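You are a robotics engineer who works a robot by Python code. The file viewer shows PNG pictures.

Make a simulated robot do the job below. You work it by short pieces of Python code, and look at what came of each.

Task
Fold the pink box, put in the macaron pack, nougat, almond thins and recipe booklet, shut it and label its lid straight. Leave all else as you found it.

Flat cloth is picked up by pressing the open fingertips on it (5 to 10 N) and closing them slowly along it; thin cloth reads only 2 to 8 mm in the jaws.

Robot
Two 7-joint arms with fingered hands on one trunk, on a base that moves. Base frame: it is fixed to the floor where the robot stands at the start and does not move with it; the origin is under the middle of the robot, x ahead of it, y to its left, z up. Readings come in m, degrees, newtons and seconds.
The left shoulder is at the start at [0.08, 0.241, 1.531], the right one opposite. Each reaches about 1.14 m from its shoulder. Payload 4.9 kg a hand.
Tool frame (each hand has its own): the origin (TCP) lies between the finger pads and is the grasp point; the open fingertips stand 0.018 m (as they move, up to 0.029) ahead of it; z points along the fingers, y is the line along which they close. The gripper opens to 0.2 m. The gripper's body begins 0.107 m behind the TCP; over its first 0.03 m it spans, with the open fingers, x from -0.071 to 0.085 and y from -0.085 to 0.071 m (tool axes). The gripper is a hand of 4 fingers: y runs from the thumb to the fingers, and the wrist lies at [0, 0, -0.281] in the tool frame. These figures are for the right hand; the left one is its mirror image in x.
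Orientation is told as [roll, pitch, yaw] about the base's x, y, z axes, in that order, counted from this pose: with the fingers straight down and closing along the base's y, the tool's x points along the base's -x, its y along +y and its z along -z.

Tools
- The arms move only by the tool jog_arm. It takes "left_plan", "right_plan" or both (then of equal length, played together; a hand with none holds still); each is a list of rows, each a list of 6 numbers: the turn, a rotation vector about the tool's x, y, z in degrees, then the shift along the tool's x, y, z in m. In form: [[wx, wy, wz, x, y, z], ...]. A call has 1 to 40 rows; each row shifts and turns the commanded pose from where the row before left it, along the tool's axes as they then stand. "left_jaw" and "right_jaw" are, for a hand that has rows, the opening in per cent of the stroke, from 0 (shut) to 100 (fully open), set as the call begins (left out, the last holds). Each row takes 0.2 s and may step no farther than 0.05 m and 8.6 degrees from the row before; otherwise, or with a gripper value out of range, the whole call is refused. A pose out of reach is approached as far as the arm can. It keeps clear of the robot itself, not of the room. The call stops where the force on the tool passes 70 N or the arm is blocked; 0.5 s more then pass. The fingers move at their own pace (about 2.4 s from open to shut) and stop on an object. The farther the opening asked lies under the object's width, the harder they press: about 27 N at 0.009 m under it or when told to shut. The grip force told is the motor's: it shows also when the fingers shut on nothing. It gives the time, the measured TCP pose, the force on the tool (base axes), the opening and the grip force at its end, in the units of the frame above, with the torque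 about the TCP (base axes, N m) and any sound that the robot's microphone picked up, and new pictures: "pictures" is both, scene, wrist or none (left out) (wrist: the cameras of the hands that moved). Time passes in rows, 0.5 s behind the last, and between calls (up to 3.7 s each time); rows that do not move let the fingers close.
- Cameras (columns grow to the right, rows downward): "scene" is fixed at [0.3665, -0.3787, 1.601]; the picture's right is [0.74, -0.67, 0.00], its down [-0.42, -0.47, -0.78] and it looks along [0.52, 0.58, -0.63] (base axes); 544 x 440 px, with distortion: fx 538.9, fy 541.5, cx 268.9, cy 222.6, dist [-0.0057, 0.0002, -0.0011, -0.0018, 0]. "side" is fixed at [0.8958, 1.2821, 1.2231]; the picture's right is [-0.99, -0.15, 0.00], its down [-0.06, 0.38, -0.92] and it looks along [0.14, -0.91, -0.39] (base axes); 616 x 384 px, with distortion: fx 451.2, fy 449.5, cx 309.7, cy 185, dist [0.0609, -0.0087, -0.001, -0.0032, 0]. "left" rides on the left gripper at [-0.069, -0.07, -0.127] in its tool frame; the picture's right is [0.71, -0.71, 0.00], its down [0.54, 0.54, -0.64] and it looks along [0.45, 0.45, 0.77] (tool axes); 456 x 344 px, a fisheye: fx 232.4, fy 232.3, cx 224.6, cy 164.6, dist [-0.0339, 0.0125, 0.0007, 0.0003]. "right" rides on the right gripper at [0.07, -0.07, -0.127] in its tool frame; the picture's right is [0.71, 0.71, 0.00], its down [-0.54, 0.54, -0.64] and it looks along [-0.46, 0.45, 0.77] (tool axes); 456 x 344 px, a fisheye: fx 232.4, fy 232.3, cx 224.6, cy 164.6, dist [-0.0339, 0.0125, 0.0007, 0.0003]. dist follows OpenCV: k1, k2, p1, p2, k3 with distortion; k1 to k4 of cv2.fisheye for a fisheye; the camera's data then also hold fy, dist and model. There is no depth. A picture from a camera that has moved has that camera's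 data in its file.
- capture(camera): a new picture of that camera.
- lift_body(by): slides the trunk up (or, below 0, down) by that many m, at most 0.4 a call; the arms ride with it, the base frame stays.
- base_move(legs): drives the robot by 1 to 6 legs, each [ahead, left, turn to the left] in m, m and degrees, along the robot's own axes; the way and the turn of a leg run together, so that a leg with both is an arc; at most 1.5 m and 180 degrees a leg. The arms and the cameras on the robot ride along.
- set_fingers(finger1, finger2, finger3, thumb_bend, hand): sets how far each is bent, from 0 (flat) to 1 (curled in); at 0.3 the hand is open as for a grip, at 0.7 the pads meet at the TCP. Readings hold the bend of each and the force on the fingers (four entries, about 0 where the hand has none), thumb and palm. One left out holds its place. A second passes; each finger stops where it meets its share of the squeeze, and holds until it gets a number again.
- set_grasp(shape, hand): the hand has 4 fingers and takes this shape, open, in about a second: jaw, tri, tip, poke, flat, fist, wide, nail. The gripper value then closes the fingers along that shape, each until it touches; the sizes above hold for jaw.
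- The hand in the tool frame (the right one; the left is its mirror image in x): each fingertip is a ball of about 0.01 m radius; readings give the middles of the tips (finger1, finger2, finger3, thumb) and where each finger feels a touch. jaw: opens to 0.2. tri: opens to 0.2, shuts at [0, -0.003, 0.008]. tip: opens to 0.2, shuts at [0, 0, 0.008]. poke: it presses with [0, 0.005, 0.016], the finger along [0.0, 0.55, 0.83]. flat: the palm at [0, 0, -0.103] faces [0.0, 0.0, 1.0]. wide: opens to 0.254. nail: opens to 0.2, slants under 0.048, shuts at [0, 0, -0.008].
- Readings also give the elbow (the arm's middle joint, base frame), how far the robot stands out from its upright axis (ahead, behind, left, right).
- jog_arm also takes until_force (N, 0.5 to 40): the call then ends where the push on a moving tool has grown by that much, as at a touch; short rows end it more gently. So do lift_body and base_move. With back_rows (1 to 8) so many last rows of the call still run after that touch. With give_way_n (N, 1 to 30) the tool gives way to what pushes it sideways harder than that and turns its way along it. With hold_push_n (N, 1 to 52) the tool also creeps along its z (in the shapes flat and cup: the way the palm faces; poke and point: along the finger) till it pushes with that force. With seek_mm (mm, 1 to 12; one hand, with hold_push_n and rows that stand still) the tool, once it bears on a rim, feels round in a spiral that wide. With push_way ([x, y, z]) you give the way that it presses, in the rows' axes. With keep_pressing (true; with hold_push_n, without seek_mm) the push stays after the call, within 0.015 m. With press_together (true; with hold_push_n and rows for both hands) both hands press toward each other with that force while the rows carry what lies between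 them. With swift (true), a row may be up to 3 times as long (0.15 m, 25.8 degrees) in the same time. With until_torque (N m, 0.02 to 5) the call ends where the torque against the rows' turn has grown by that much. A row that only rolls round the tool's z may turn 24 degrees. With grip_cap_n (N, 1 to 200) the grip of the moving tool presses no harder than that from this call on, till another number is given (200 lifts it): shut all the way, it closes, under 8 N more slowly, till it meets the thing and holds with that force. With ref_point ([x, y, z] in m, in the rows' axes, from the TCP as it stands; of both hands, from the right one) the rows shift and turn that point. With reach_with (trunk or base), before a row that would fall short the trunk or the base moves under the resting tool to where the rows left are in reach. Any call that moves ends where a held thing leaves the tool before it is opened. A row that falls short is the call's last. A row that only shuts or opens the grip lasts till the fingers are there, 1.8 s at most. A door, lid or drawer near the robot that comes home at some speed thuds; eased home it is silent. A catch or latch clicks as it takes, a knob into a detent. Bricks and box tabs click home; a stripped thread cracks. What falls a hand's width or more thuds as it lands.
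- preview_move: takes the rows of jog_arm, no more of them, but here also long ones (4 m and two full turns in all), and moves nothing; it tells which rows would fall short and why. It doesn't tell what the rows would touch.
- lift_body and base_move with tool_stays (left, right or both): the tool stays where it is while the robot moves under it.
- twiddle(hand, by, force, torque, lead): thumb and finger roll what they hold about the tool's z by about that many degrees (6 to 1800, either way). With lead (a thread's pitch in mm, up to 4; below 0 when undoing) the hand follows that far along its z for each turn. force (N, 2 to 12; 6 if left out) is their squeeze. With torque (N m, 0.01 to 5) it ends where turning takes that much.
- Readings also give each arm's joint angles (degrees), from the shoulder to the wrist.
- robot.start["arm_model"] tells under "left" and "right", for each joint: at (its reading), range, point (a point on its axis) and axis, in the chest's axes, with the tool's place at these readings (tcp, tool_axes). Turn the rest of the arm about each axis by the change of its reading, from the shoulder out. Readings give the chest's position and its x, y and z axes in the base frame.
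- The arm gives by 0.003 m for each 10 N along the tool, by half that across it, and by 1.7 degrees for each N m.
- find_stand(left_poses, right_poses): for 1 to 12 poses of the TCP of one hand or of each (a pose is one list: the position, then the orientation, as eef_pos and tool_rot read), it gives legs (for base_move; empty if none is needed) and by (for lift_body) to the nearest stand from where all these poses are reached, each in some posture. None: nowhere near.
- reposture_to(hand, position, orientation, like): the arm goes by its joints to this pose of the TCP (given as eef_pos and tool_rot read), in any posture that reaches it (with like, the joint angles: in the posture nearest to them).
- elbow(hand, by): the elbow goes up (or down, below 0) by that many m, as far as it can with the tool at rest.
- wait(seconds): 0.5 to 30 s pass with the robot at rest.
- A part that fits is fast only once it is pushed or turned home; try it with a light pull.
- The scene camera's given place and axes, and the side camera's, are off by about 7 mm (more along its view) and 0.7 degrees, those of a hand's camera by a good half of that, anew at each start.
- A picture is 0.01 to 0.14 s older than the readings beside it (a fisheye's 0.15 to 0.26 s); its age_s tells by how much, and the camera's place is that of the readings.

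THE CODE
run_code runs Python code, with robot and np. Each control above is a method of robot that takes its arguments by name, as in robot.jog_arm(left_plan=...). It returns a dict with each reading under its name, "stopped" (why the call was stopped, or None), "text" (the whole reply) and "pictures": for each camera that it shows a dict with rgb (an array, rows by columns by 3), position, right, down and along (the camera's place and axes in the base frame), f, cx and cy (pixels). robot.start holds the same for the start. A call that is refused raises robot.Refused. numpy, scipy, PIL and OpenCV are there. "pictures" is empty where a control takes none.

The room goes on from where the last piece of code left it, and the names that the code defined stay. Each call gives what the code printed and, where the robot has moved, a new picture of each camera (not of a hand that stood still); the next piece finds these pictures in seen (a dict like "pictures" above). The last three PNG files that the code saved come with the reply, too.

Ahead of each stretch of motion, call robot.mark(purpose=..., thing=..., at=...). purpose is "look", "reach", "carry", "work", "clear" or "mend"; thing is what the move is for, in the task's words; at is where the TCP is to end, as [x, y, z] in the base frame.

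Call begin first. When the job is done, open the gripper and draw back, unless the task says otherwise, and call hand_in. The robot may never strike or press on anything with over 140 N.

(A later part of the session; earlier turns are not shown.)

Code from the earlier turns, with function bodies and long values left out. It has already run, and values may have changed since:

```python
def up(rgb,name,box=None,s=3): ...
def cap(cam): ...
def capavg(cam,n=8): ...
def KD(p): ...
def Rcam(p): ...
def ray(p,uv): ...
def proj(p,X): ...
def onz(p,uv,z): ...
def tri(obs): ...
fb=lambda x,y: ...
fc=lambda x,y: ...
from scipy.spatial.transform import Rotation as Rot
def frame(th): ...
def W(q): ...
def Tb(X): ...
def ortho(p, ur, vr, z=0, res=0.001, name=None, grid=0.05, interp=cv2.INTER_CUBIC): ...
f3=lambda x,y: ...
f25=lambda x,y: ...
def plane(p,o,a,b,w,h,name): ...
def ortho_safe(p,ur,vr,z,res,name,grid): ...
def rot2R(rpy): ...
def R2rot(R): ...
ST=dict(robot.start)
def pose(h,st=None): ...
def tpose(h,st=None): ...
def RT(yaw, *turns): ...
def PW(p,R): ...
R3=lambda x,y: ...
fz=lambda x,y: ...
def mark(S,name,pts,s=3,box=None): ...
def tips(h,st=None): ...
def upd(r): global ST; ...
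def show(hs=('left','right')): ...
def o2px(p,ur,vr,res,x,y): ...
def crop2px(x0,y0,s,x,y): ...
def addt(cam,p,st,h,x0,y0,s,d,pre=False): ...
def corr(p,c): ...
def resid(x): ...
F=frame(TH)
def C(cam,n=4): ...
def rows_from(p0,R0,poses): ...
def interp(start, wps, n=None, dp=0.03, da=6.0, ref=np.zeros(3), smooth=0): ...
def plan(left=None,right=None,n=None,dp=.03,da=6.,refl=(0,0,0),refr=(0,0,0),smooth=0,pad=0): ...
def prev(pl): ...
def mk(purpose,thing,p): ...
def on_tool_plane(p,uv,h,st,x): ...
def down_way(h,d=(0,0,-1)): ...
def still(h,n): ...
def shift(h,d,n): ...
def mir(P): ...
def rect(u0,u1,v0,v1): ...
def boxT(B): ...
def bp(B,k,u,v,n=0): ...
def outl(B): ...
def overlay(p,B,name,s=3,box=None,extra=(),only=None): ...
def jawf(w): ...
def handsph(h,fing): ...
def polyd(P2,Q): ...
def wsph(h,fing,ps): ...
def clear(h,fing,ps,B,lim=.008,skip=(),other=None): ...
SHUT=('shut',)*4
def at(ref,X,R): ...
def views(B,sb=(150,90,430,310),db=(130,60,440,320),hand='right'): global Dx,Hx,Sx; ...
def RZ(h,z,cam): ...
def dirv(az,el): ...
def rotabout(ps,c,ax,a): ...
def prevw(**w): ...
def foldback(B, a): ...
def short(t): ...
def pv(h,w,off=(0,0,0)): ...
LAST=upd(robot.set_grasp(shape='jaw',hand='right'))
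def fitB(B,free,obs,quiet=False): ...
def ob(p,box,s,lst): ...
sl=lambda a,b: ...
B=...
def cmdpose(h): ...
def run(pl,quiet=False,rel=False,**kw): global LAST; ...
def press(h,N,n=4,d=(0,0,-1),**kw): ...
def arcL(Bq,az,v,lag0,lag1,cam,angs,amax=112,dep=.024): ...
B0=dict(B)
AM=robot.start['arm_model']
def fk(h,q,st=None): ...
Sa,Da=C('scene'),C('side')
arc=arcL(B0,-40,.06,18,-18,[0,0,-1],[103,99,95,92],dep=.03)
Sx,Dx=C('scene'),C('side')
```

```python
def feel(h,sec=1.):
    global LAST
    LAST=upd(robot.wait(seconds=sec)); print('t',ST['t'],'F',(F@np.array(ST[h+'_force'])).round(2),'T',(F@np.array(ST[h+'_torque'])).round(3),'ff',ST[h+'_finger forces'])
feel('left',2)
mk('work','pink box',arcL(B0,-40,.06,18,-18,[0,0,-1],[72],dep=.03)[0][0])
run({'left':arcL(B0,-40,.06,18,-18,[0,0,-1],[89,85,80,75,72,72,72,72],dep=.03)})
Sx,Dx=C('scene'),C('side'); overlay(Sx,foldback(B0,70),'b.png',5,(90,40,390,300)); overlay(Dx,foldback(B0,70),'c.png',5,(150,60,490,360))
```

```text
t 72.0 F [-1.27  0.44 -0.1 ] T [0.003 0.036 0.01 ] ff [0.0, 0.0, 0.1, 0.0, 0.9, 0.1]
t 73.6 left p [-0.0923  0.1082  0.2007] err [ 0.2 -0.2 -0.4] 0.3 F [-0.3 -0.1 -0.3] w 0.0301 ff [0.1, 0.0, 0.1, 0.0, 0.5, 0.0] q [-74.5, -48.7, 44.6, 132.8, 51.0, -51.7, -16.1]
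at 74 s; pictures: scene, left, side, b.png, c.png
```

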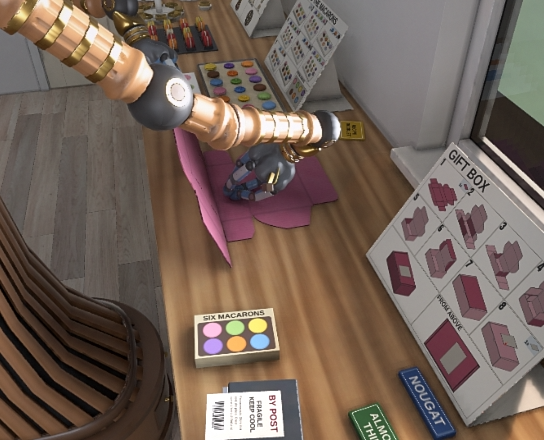

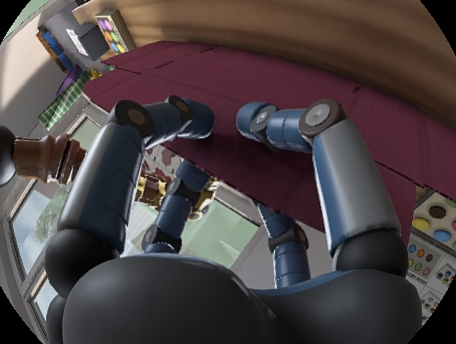

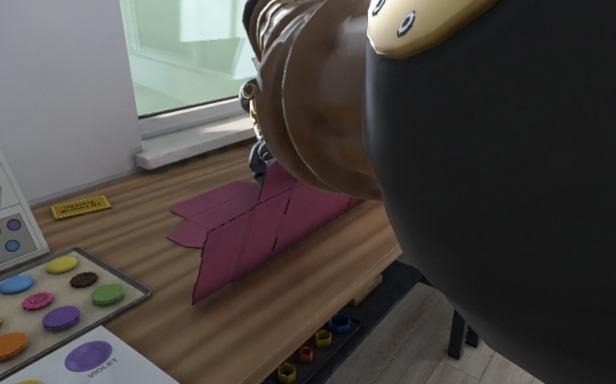

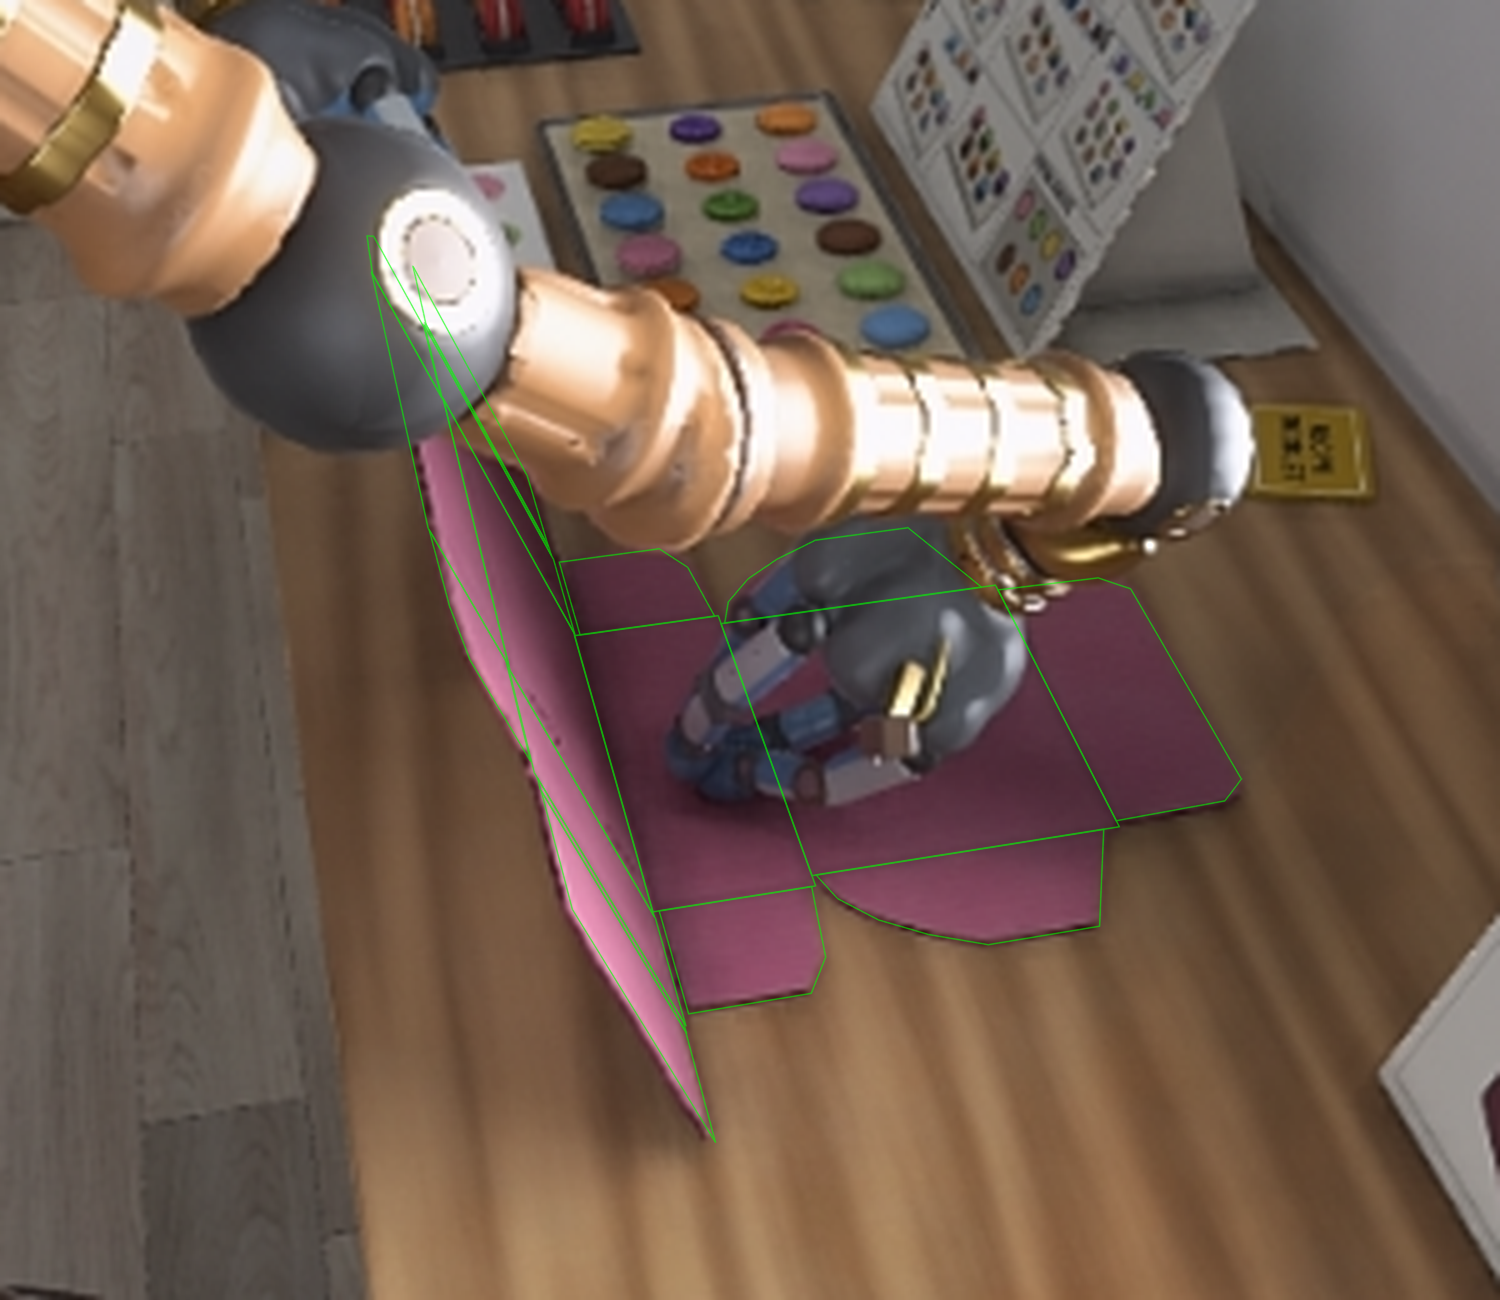

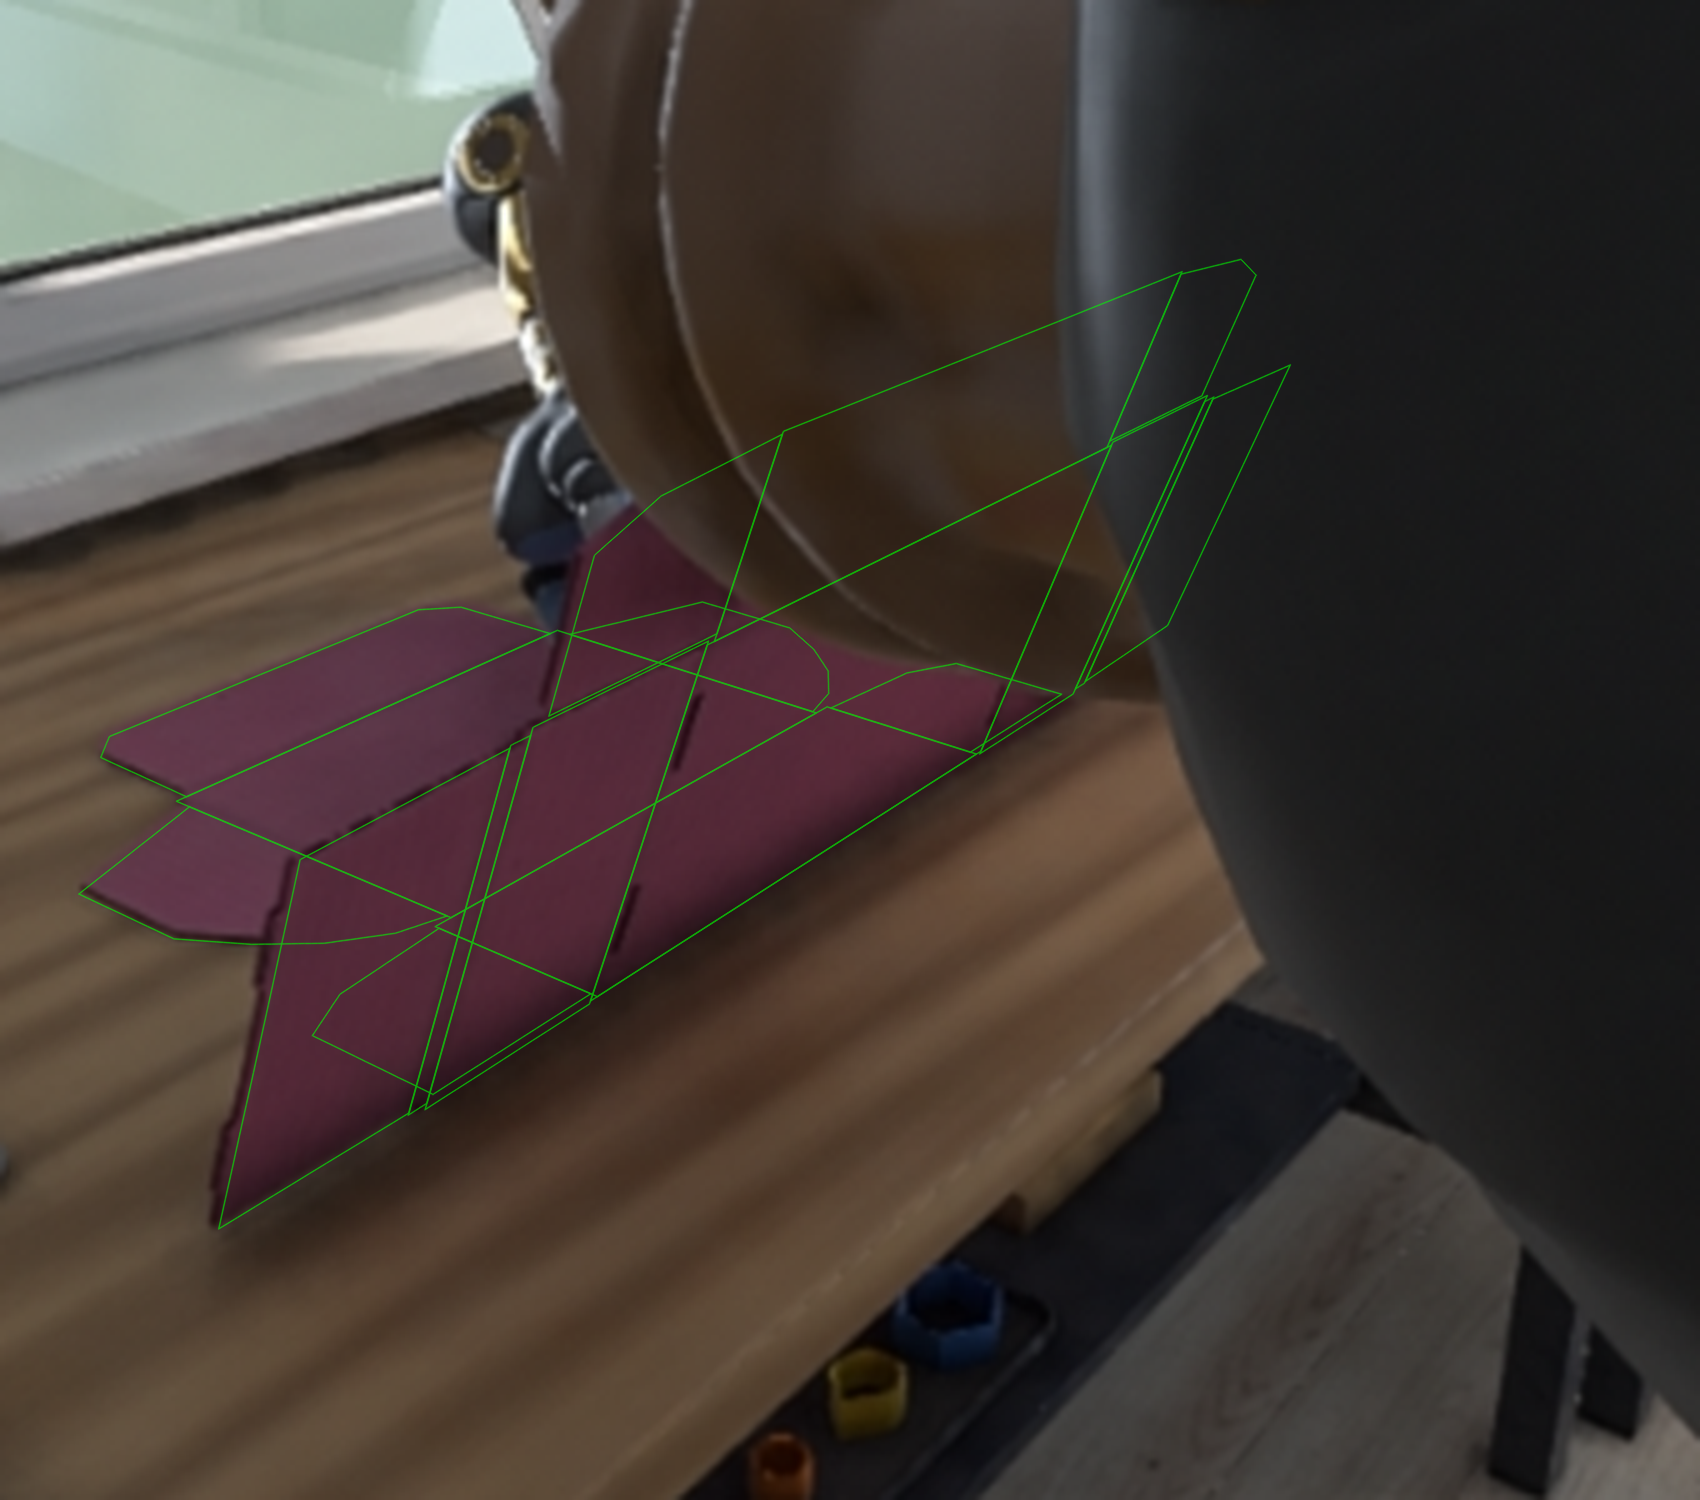

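```python
def arcL2(angs,lags,dep=.03,az=-40,v=.06,dr=0):
    cr=bp(B0,'base',.0785,0); ax=bp(B0,'base',.0785,1)-cr
    p0=bp(B0,'front',-.156+dep+dr,v); R0_=RZ('left',dirv(az,0),[0,0,-1]); ref=np.array([0,0,.008])
    return [at(ref,rotabout((p0,R0_),cr,ax,a)[0],rotabout((p0,R0_),cr,ax,a+l)[1]) for a,l in zip(angs,lags)]
up_=[78,85,92,98,103,106]; over=[110,116,122,128,133,137]
for l106,l137 in ((-10,-10),(-12,-20),(-16,-30)):
    a=up_+over+over[-2::-1]+[104,98,92,86,76,66,56,46,36,26,16,8,0]
    print(l106,l137,short(prev({'left':arcL2(a,np.interp(a,[0,72,106,137],[10,-5,l106,l137]))})))
pr,Rr=tpose('right')
RW=RZ('right',dirv(100,-50),dirv(190,0))
wr=[(pr+[.03,-.02,.03],Rr),(np.array([.08,-.22,.09]),RZ('right',dirv(135,-48),dirv(225,0))),(np.array([.0,-.30,.12]),RW)]
pl=plan(right=wr,smooth=2);print(len(pl['right']),short(prev(pl)))
for w in pl['right']: print(clear('right',SHUT,w,foldback(B0,106),lim=.012),end='; ')
for a in (137,90,45,0): print(a,clear('right',SHUT,wr[-1],foldback(B0,a),lim=.03))
```

```text
-10 -10 left hand would fall short: row 22 (row 22: the arm would meet the robot's body; short by 0.008 m and 2.0 degrees; another posture of the arm reaches the last pose; with reach_with the robot looks for a place from which the rows are in reach)
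-12 -20 left hand would fall short: row 30 (row 30: the arm would meet the robot's body; short by 0.009 m and 2.0 degrees; another posture of the arm reaches the last pose; with reach_with the robot looks for a place from which the rows are in reach)
-16 -30 left hand would fall short: row 30 (row 30: the arm would meet the robot's body; short by 0.008 m and 2.0 degrees; another posture of the arm reaches the last pose; with reach_with the robot looks for a place from which the rows are in reach)
15 every row is in reach
[]; []; []; []; []; []; []; []; []; []; []; []; []; []; []; 137 []
90 []
45 []
0 []
at 74 s; pictures: scene, side
```

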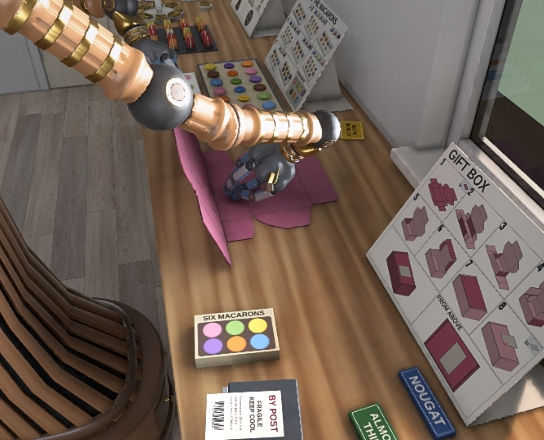

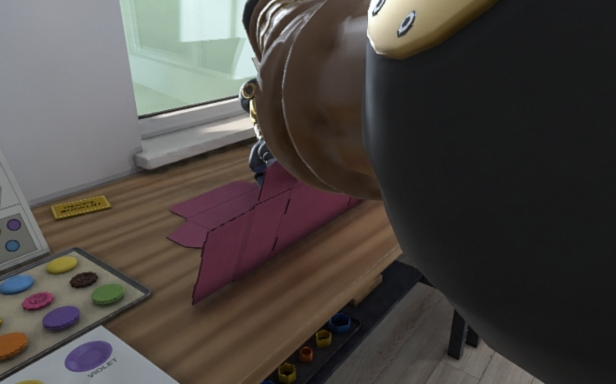

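```python
lagf=lambda a:np.interp(a,[0,72,106,137],[14,-5,-10,-12])
a=[76,82,89,96,102,105,106]
mk('work','pink box',arcL2([106],[-10])[0][0])
run({'left':arcL2(a,lagf(a))})
run(still('left',6),rel=True,left_jaw=0,grip_cap_n=9)
print(ST['left_fingertips'],ST['left_finger_force'],F@np.array(ST['right_force']))
Sx,Hx=C('scene'),C('left'); overlay(Sx,foldback(B0,106),'b.png',5,(90,40,390,300)); overlay(Hx,foldback(B0,106),'c.png',3)
```

```text
t 79.3 left p [0.0289 0.1088 0.204 ] err [-1.3 -0.1  0.3] 0.3 F [-0.6 -0.1  0.8] w 0.0294 ff [0.1, 0.0, 0.1, 0.0, 0.9, 0.0] q [8.9, 6.7, -3.7, 107.1, 45.4, -115.3, -28.4]
t 81.5 left p [0.0291 0.1089 0.2039] err [ 0.2  0.1 -0.1] 0.0 F [-2.3 -1.5  0.2] w 0.017 ff [4.3, 0.0, 0.1, 0.0, 4.1, 0.0] q [8.8, 6.6, -3.7, 107.1, 45.3, -115.2, -28.4]
[[-0.0159, -0.0002, 0.007], [-0.0019, 0.0092, 0.0075], [0.0086, -0.002, 0.008], [0.0004, -0.021, 0.0072]] 9.0 [-2.5147  0.2151 17.4   ]
at 81 s; pictures: scene, left, side, b.png, c.png
```

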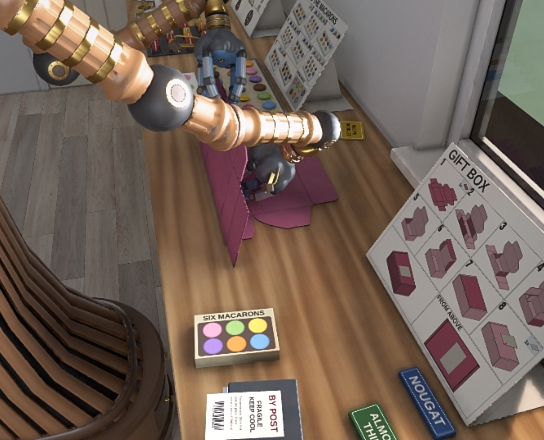

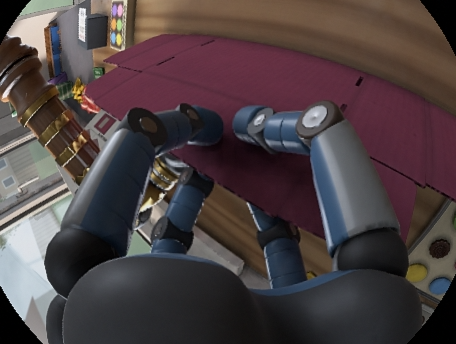

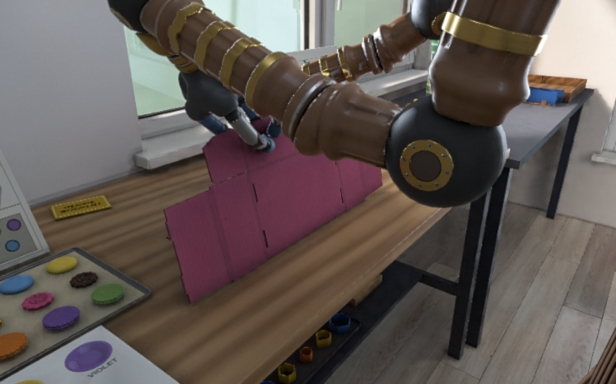

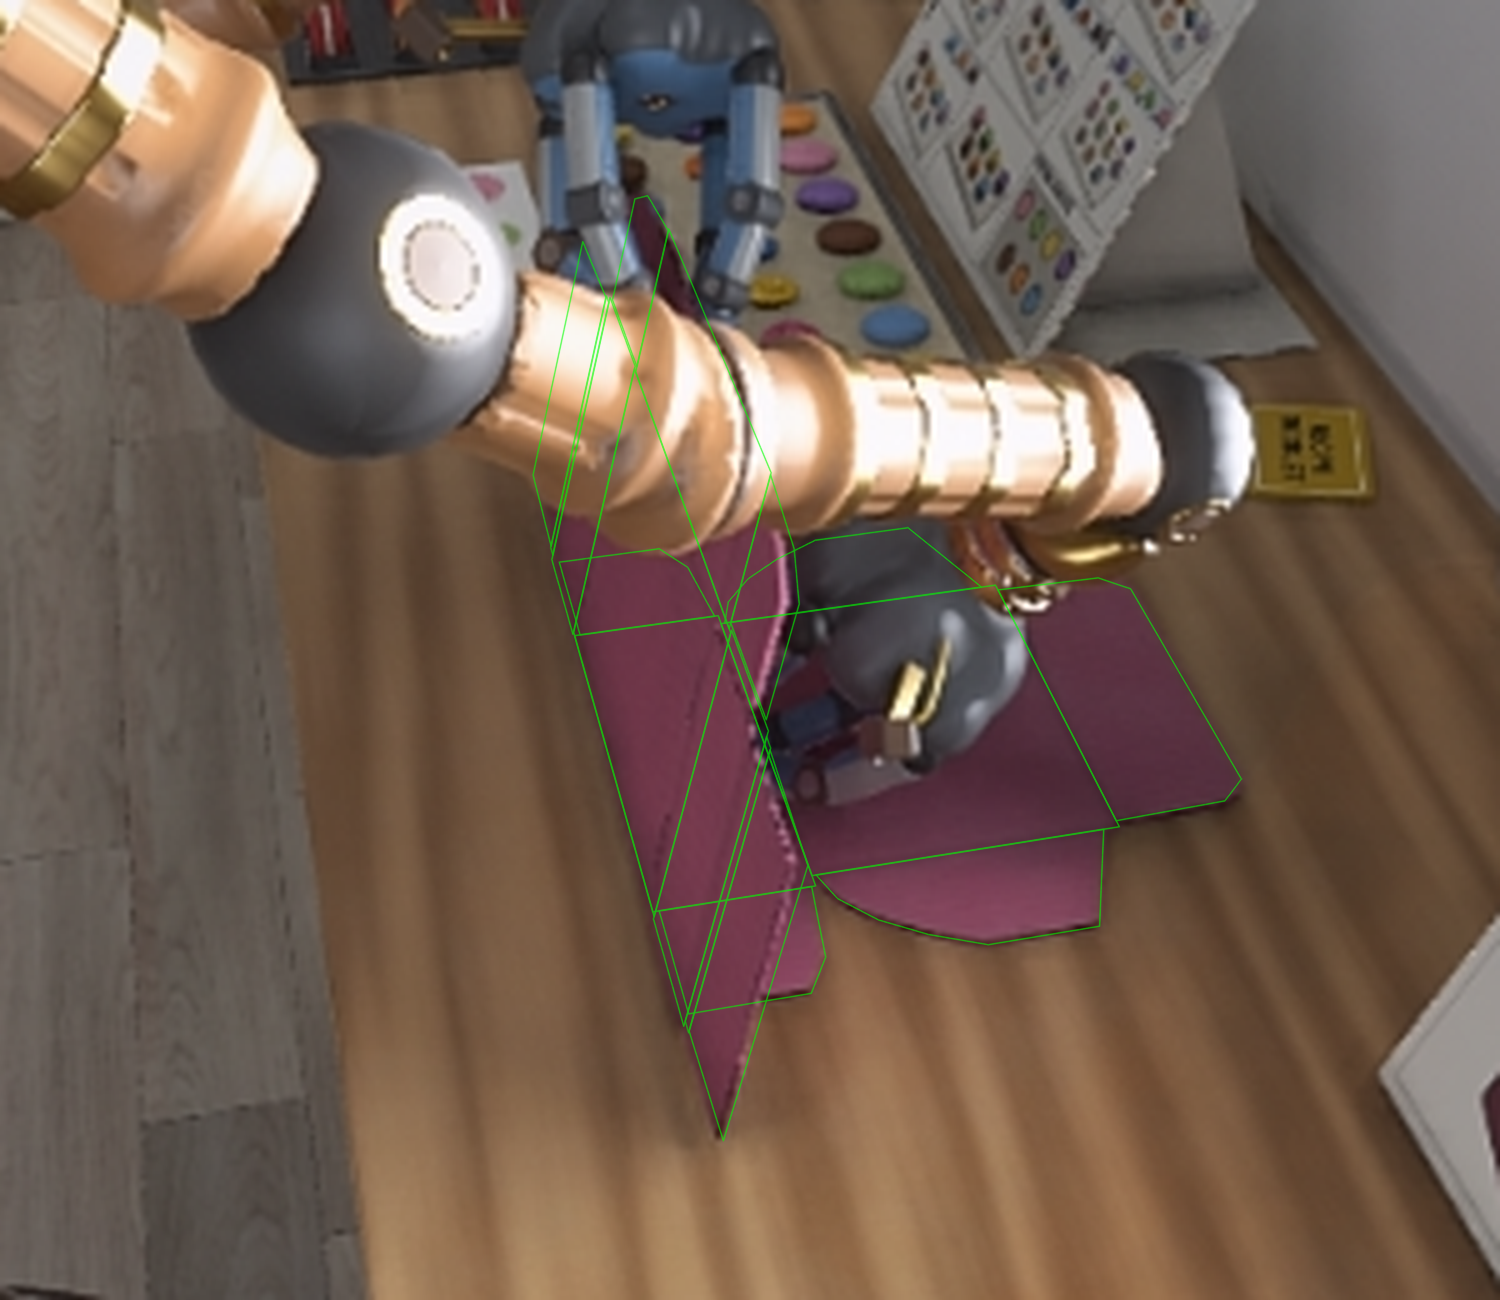

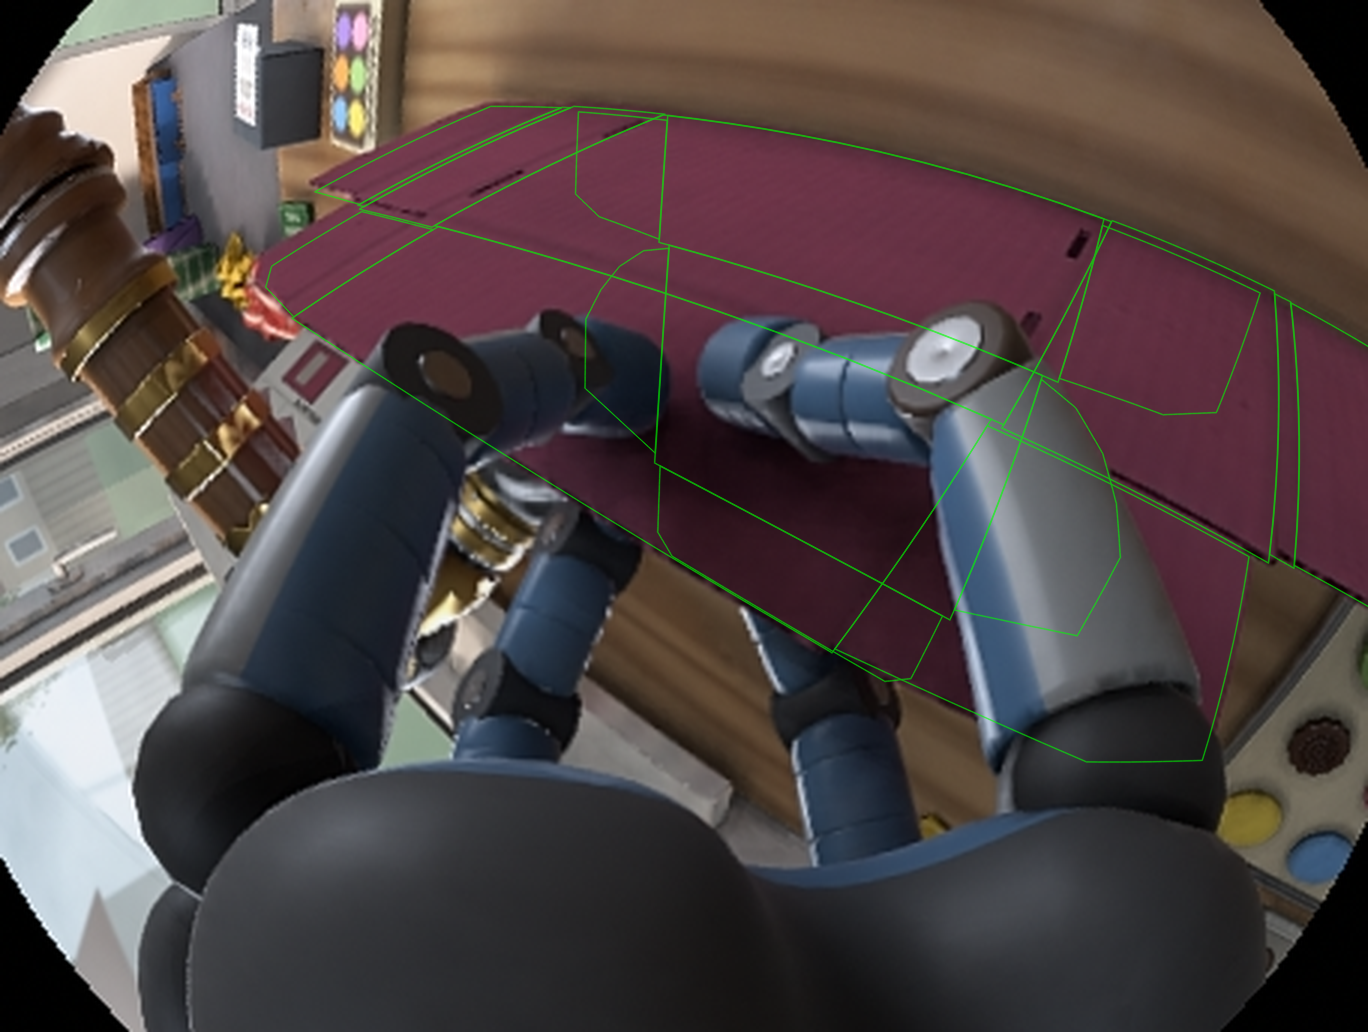

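```python
for l137 in (-10,-16,-24):
    a=over+over[-2::-1]+[104,98,92,86,76,66,56,46,36,26,16,8,0]
    print(l137,short(prev({'left':arcL2(a,np.interp(a,[0,72,106,137],[16,-2,-10,l137]))})))
print(Tb(ST['left_elbow']))
```

```text
-10 left hand would fall short: row 18, 19, 20, 21, 22, 23, 24 (row 18: joint 3 at its end (1 is at the shoulder); short by 0.011 m and 2.0 degrees; another posture of the arm reaches the last pose; with reach_with the robot looks for a place from which the rows a
-16 every row is in reach
-24 every row is in reach
[-0.3488  0.2521  0.2903]
at 81 s; pictures: scene, side
```

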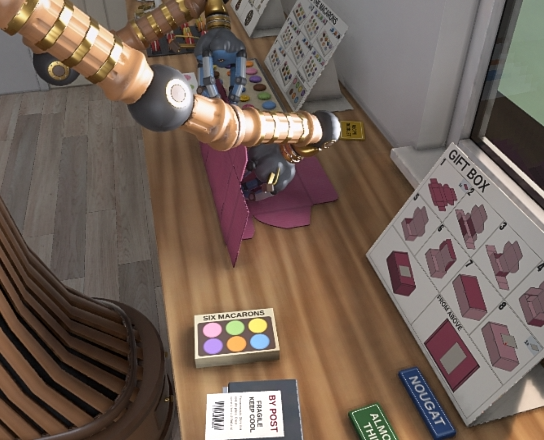

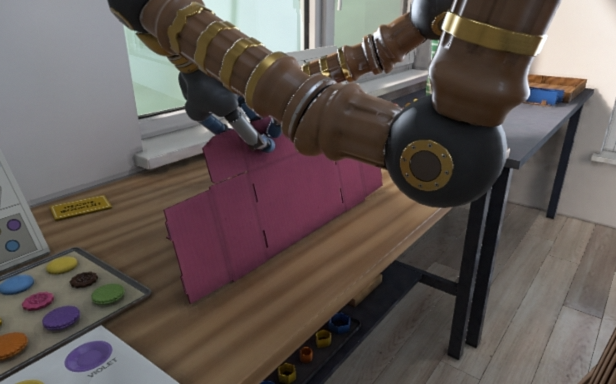

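```python
pr,Rr=tpose('right')
wr=[(pr+[.03,-.02,.03],Rr),(np.array([.08,-.22,.09]),RZ('right',dirv(135,-48),dirv(225,0))),(np.array([.0,-.30,.12]),RW)]
pl=plan(right=wr,smooth=2); n=len(pl['right']); pl['right']=[cmdpose('right')]+pl['right']
pl['left']=arcL2([106.5]+list(np.linspace(106.5,109,n)),[-10.5]*(n+1),dr=.0012)
mk('clear','pink box',wr[-1][0]); print(short(prev(pl)))
run(pl)
Sx,Dx=C('scene'),C('side'); overlay(Sx,foldback(B0,107),'b.png',5,(90,40,390,300)); overlay(Dx,foldback(B0,107),'c.png',5,(150,60,490,360))
```

```text
every row is in reach
t 85.8 right p [-0.0035 -0.2992  0.1202] err [-3.5  0.8  0.2] 0.2 F [-1.2  0.5  0.1] w 0.0 ff [0.0, 0.1, 0.1, 0.1, 0.0, 0.0] q [79.5, 16.1, -64.5, 93.3, 54.2, -112.4, -56.8]
t 85.8 left p [0.0408 0.1071 0.2013] err [ 0.5 -1.8  2. ] 0.2 F [-0.1  0.8  3.4] w 0.0168 ff [6.3, 0.0, 0.0, 0.1, 5.8, 0.0] q [12.2, 9.2, -8.1, 103.4, 46.1, -115.6, -26.5]
at 86 s; pictures: scene, right, left, side, b.png, c.png
```

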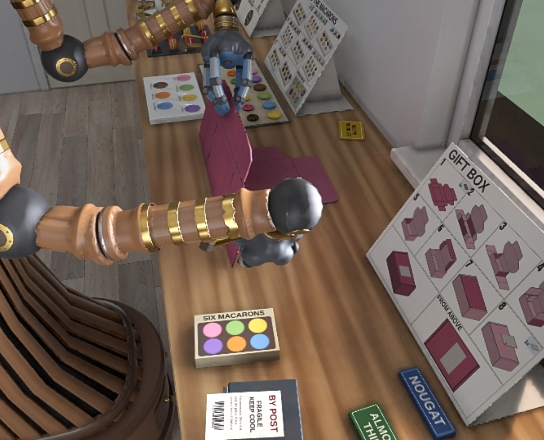

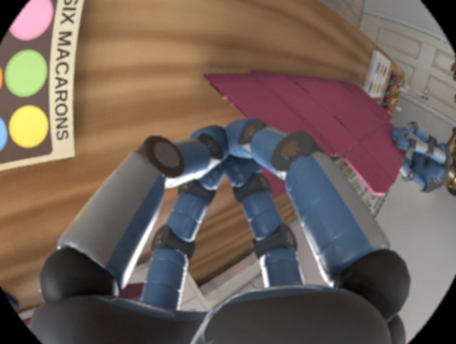

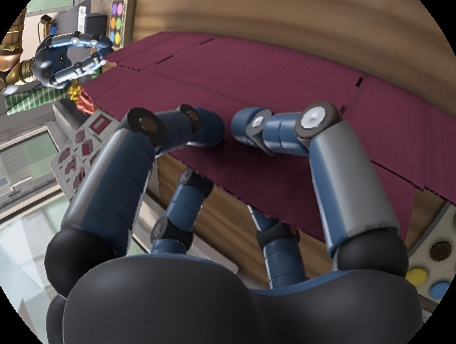

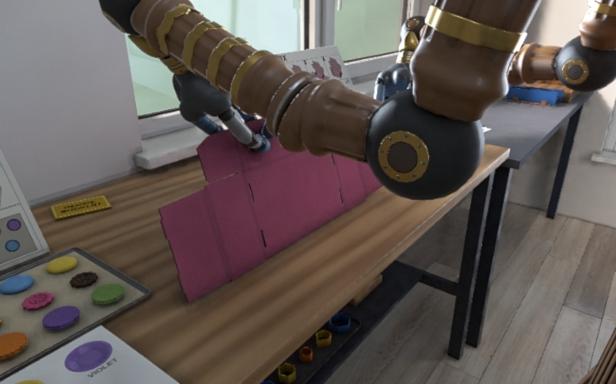

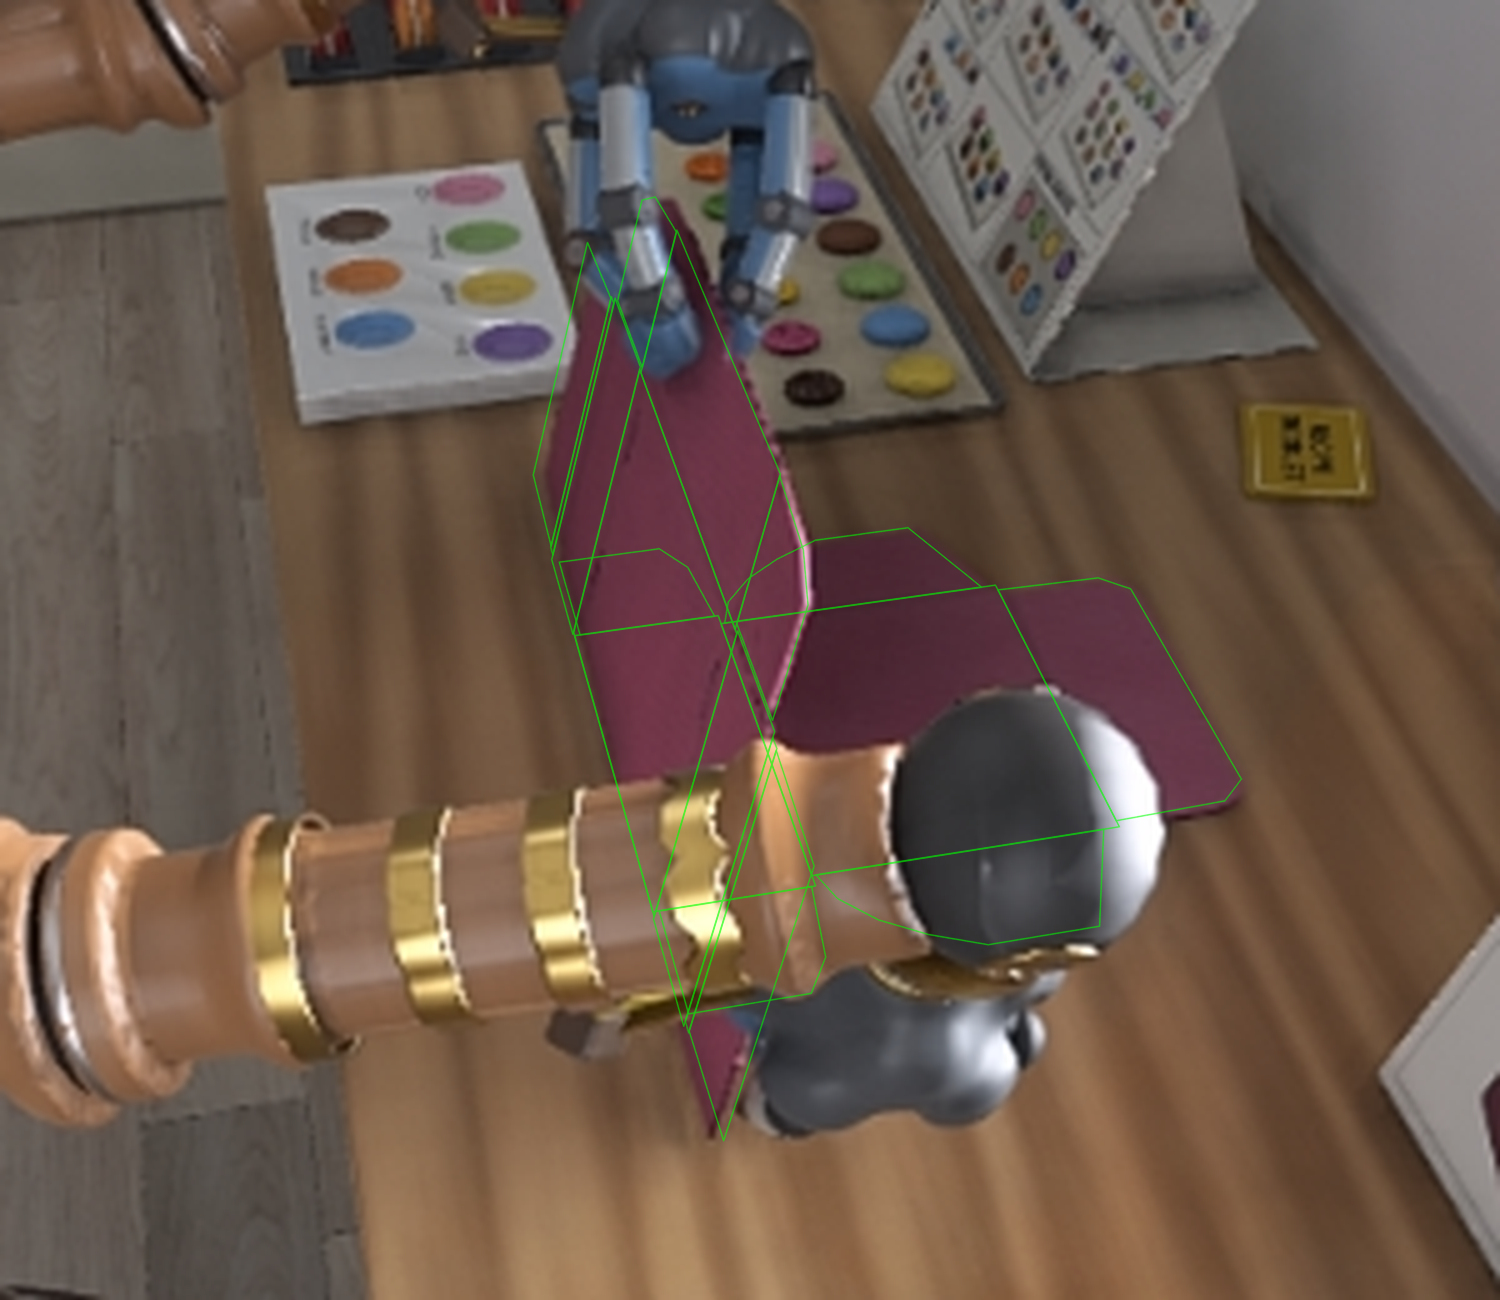

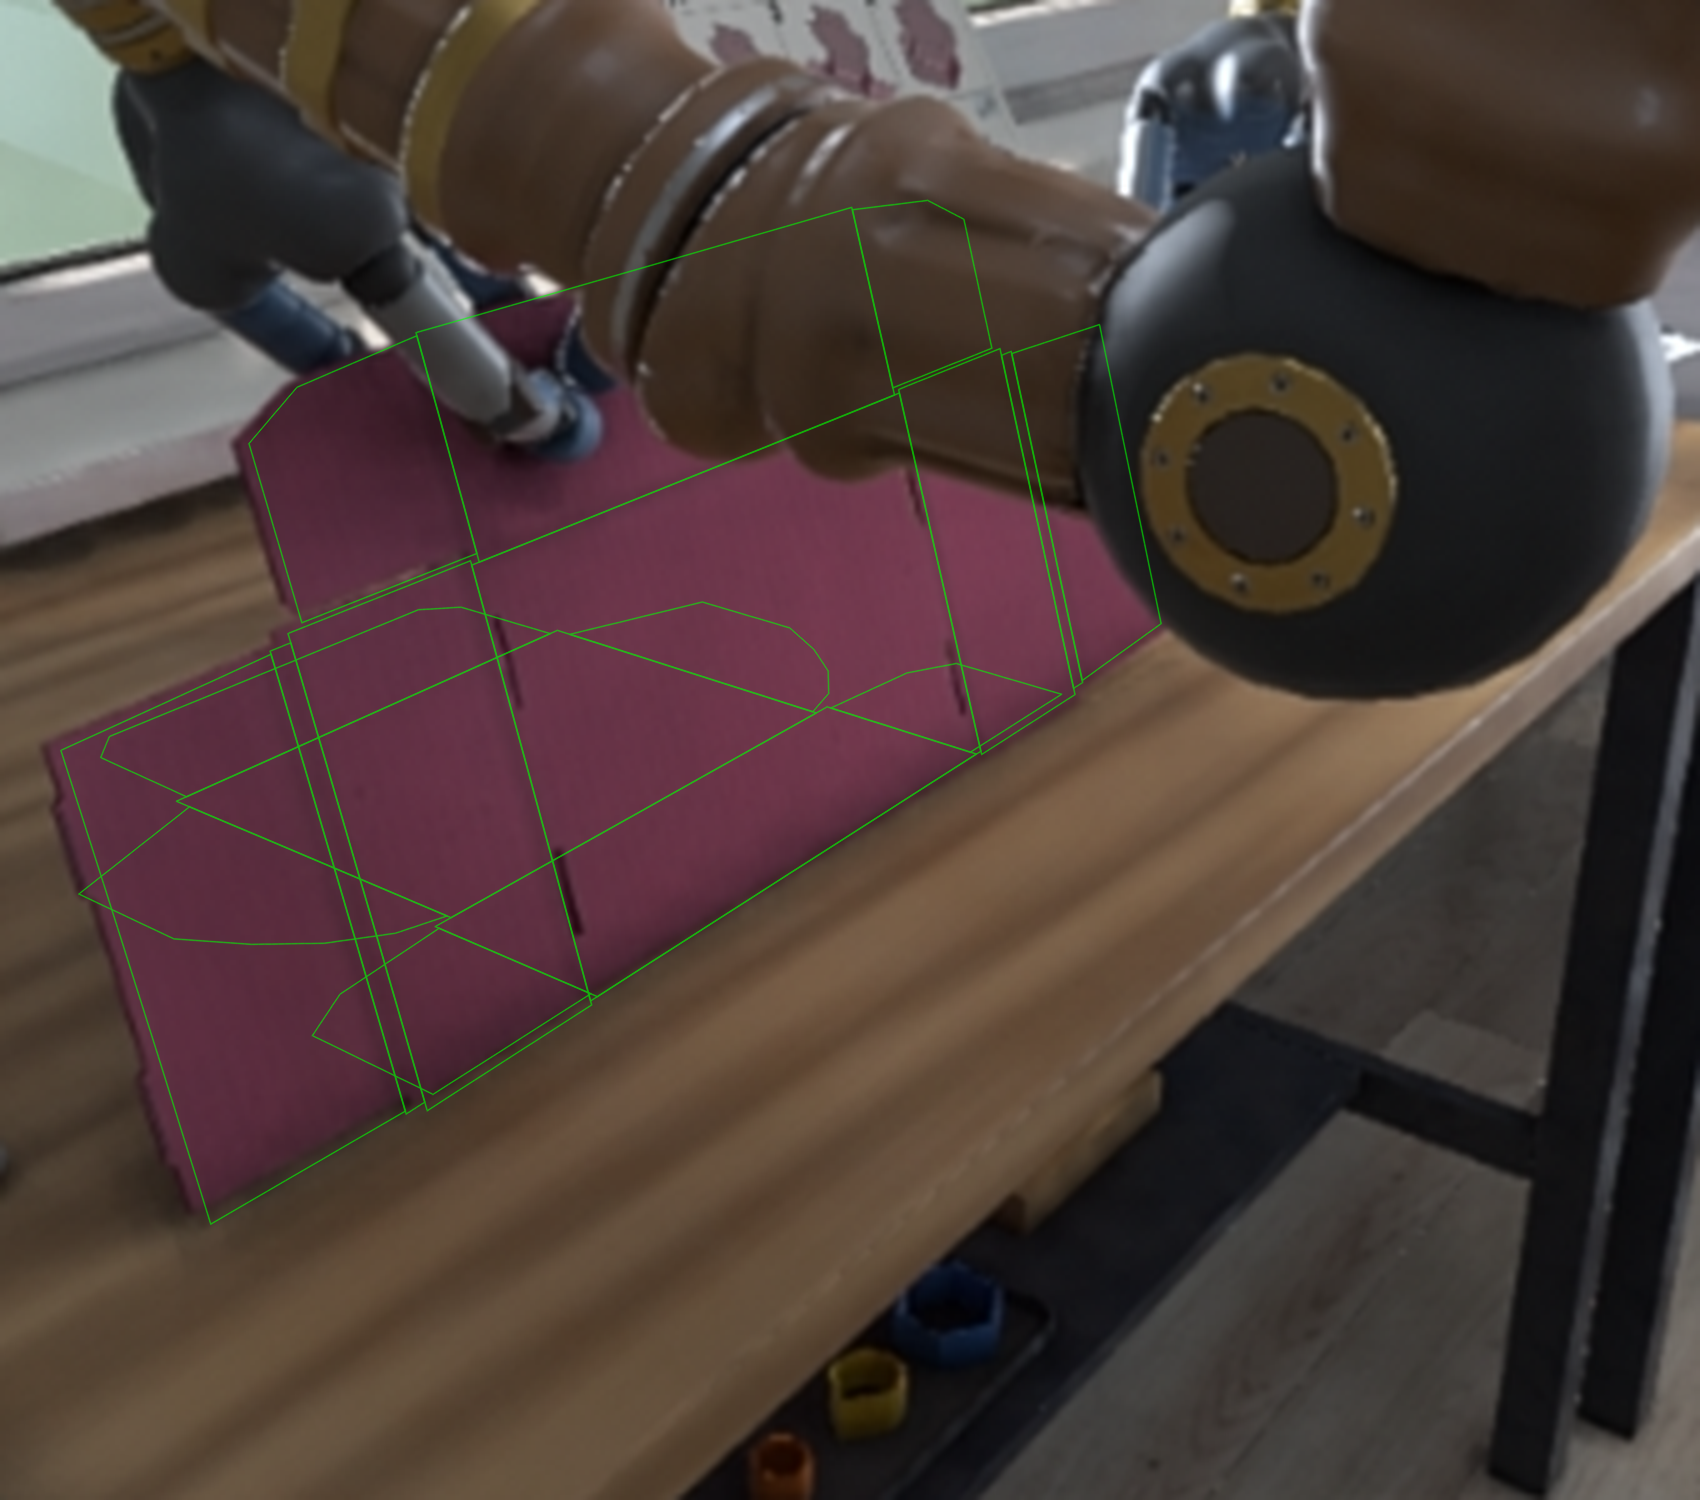

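```python
a=[112,117,122,127,132,136,138]
lagf=lambda a:np.interp(a,[0,72,109,138],[16,-2,-10.5,-16])
mk('work','pink box',arcL2([138],[-16])[0][0])
run({'left':arcL2(a,lagf(a),dr=.0012)})
B1=dict(B0,yaw=-.5)
views(foldback(B1,136),sb=(150,60,420,300),db=(100,80,440,340),hand='right')
```

```text
t 87.6 left p [0.128  0.1108 0.1438] err [0.5 1.6 1.6] 0.3 F [ 1.9 -1.2  5.3] w 0.0167 ff [5.5, 14.2, 0.0, 0.1, 10.2, 0.1] q [12.5, 31.4, -15.2, 59.3, 52.9, -113.4, -22.6]
at 88 s; pictures: scene, left, side, a.png, b.png, c.png
```

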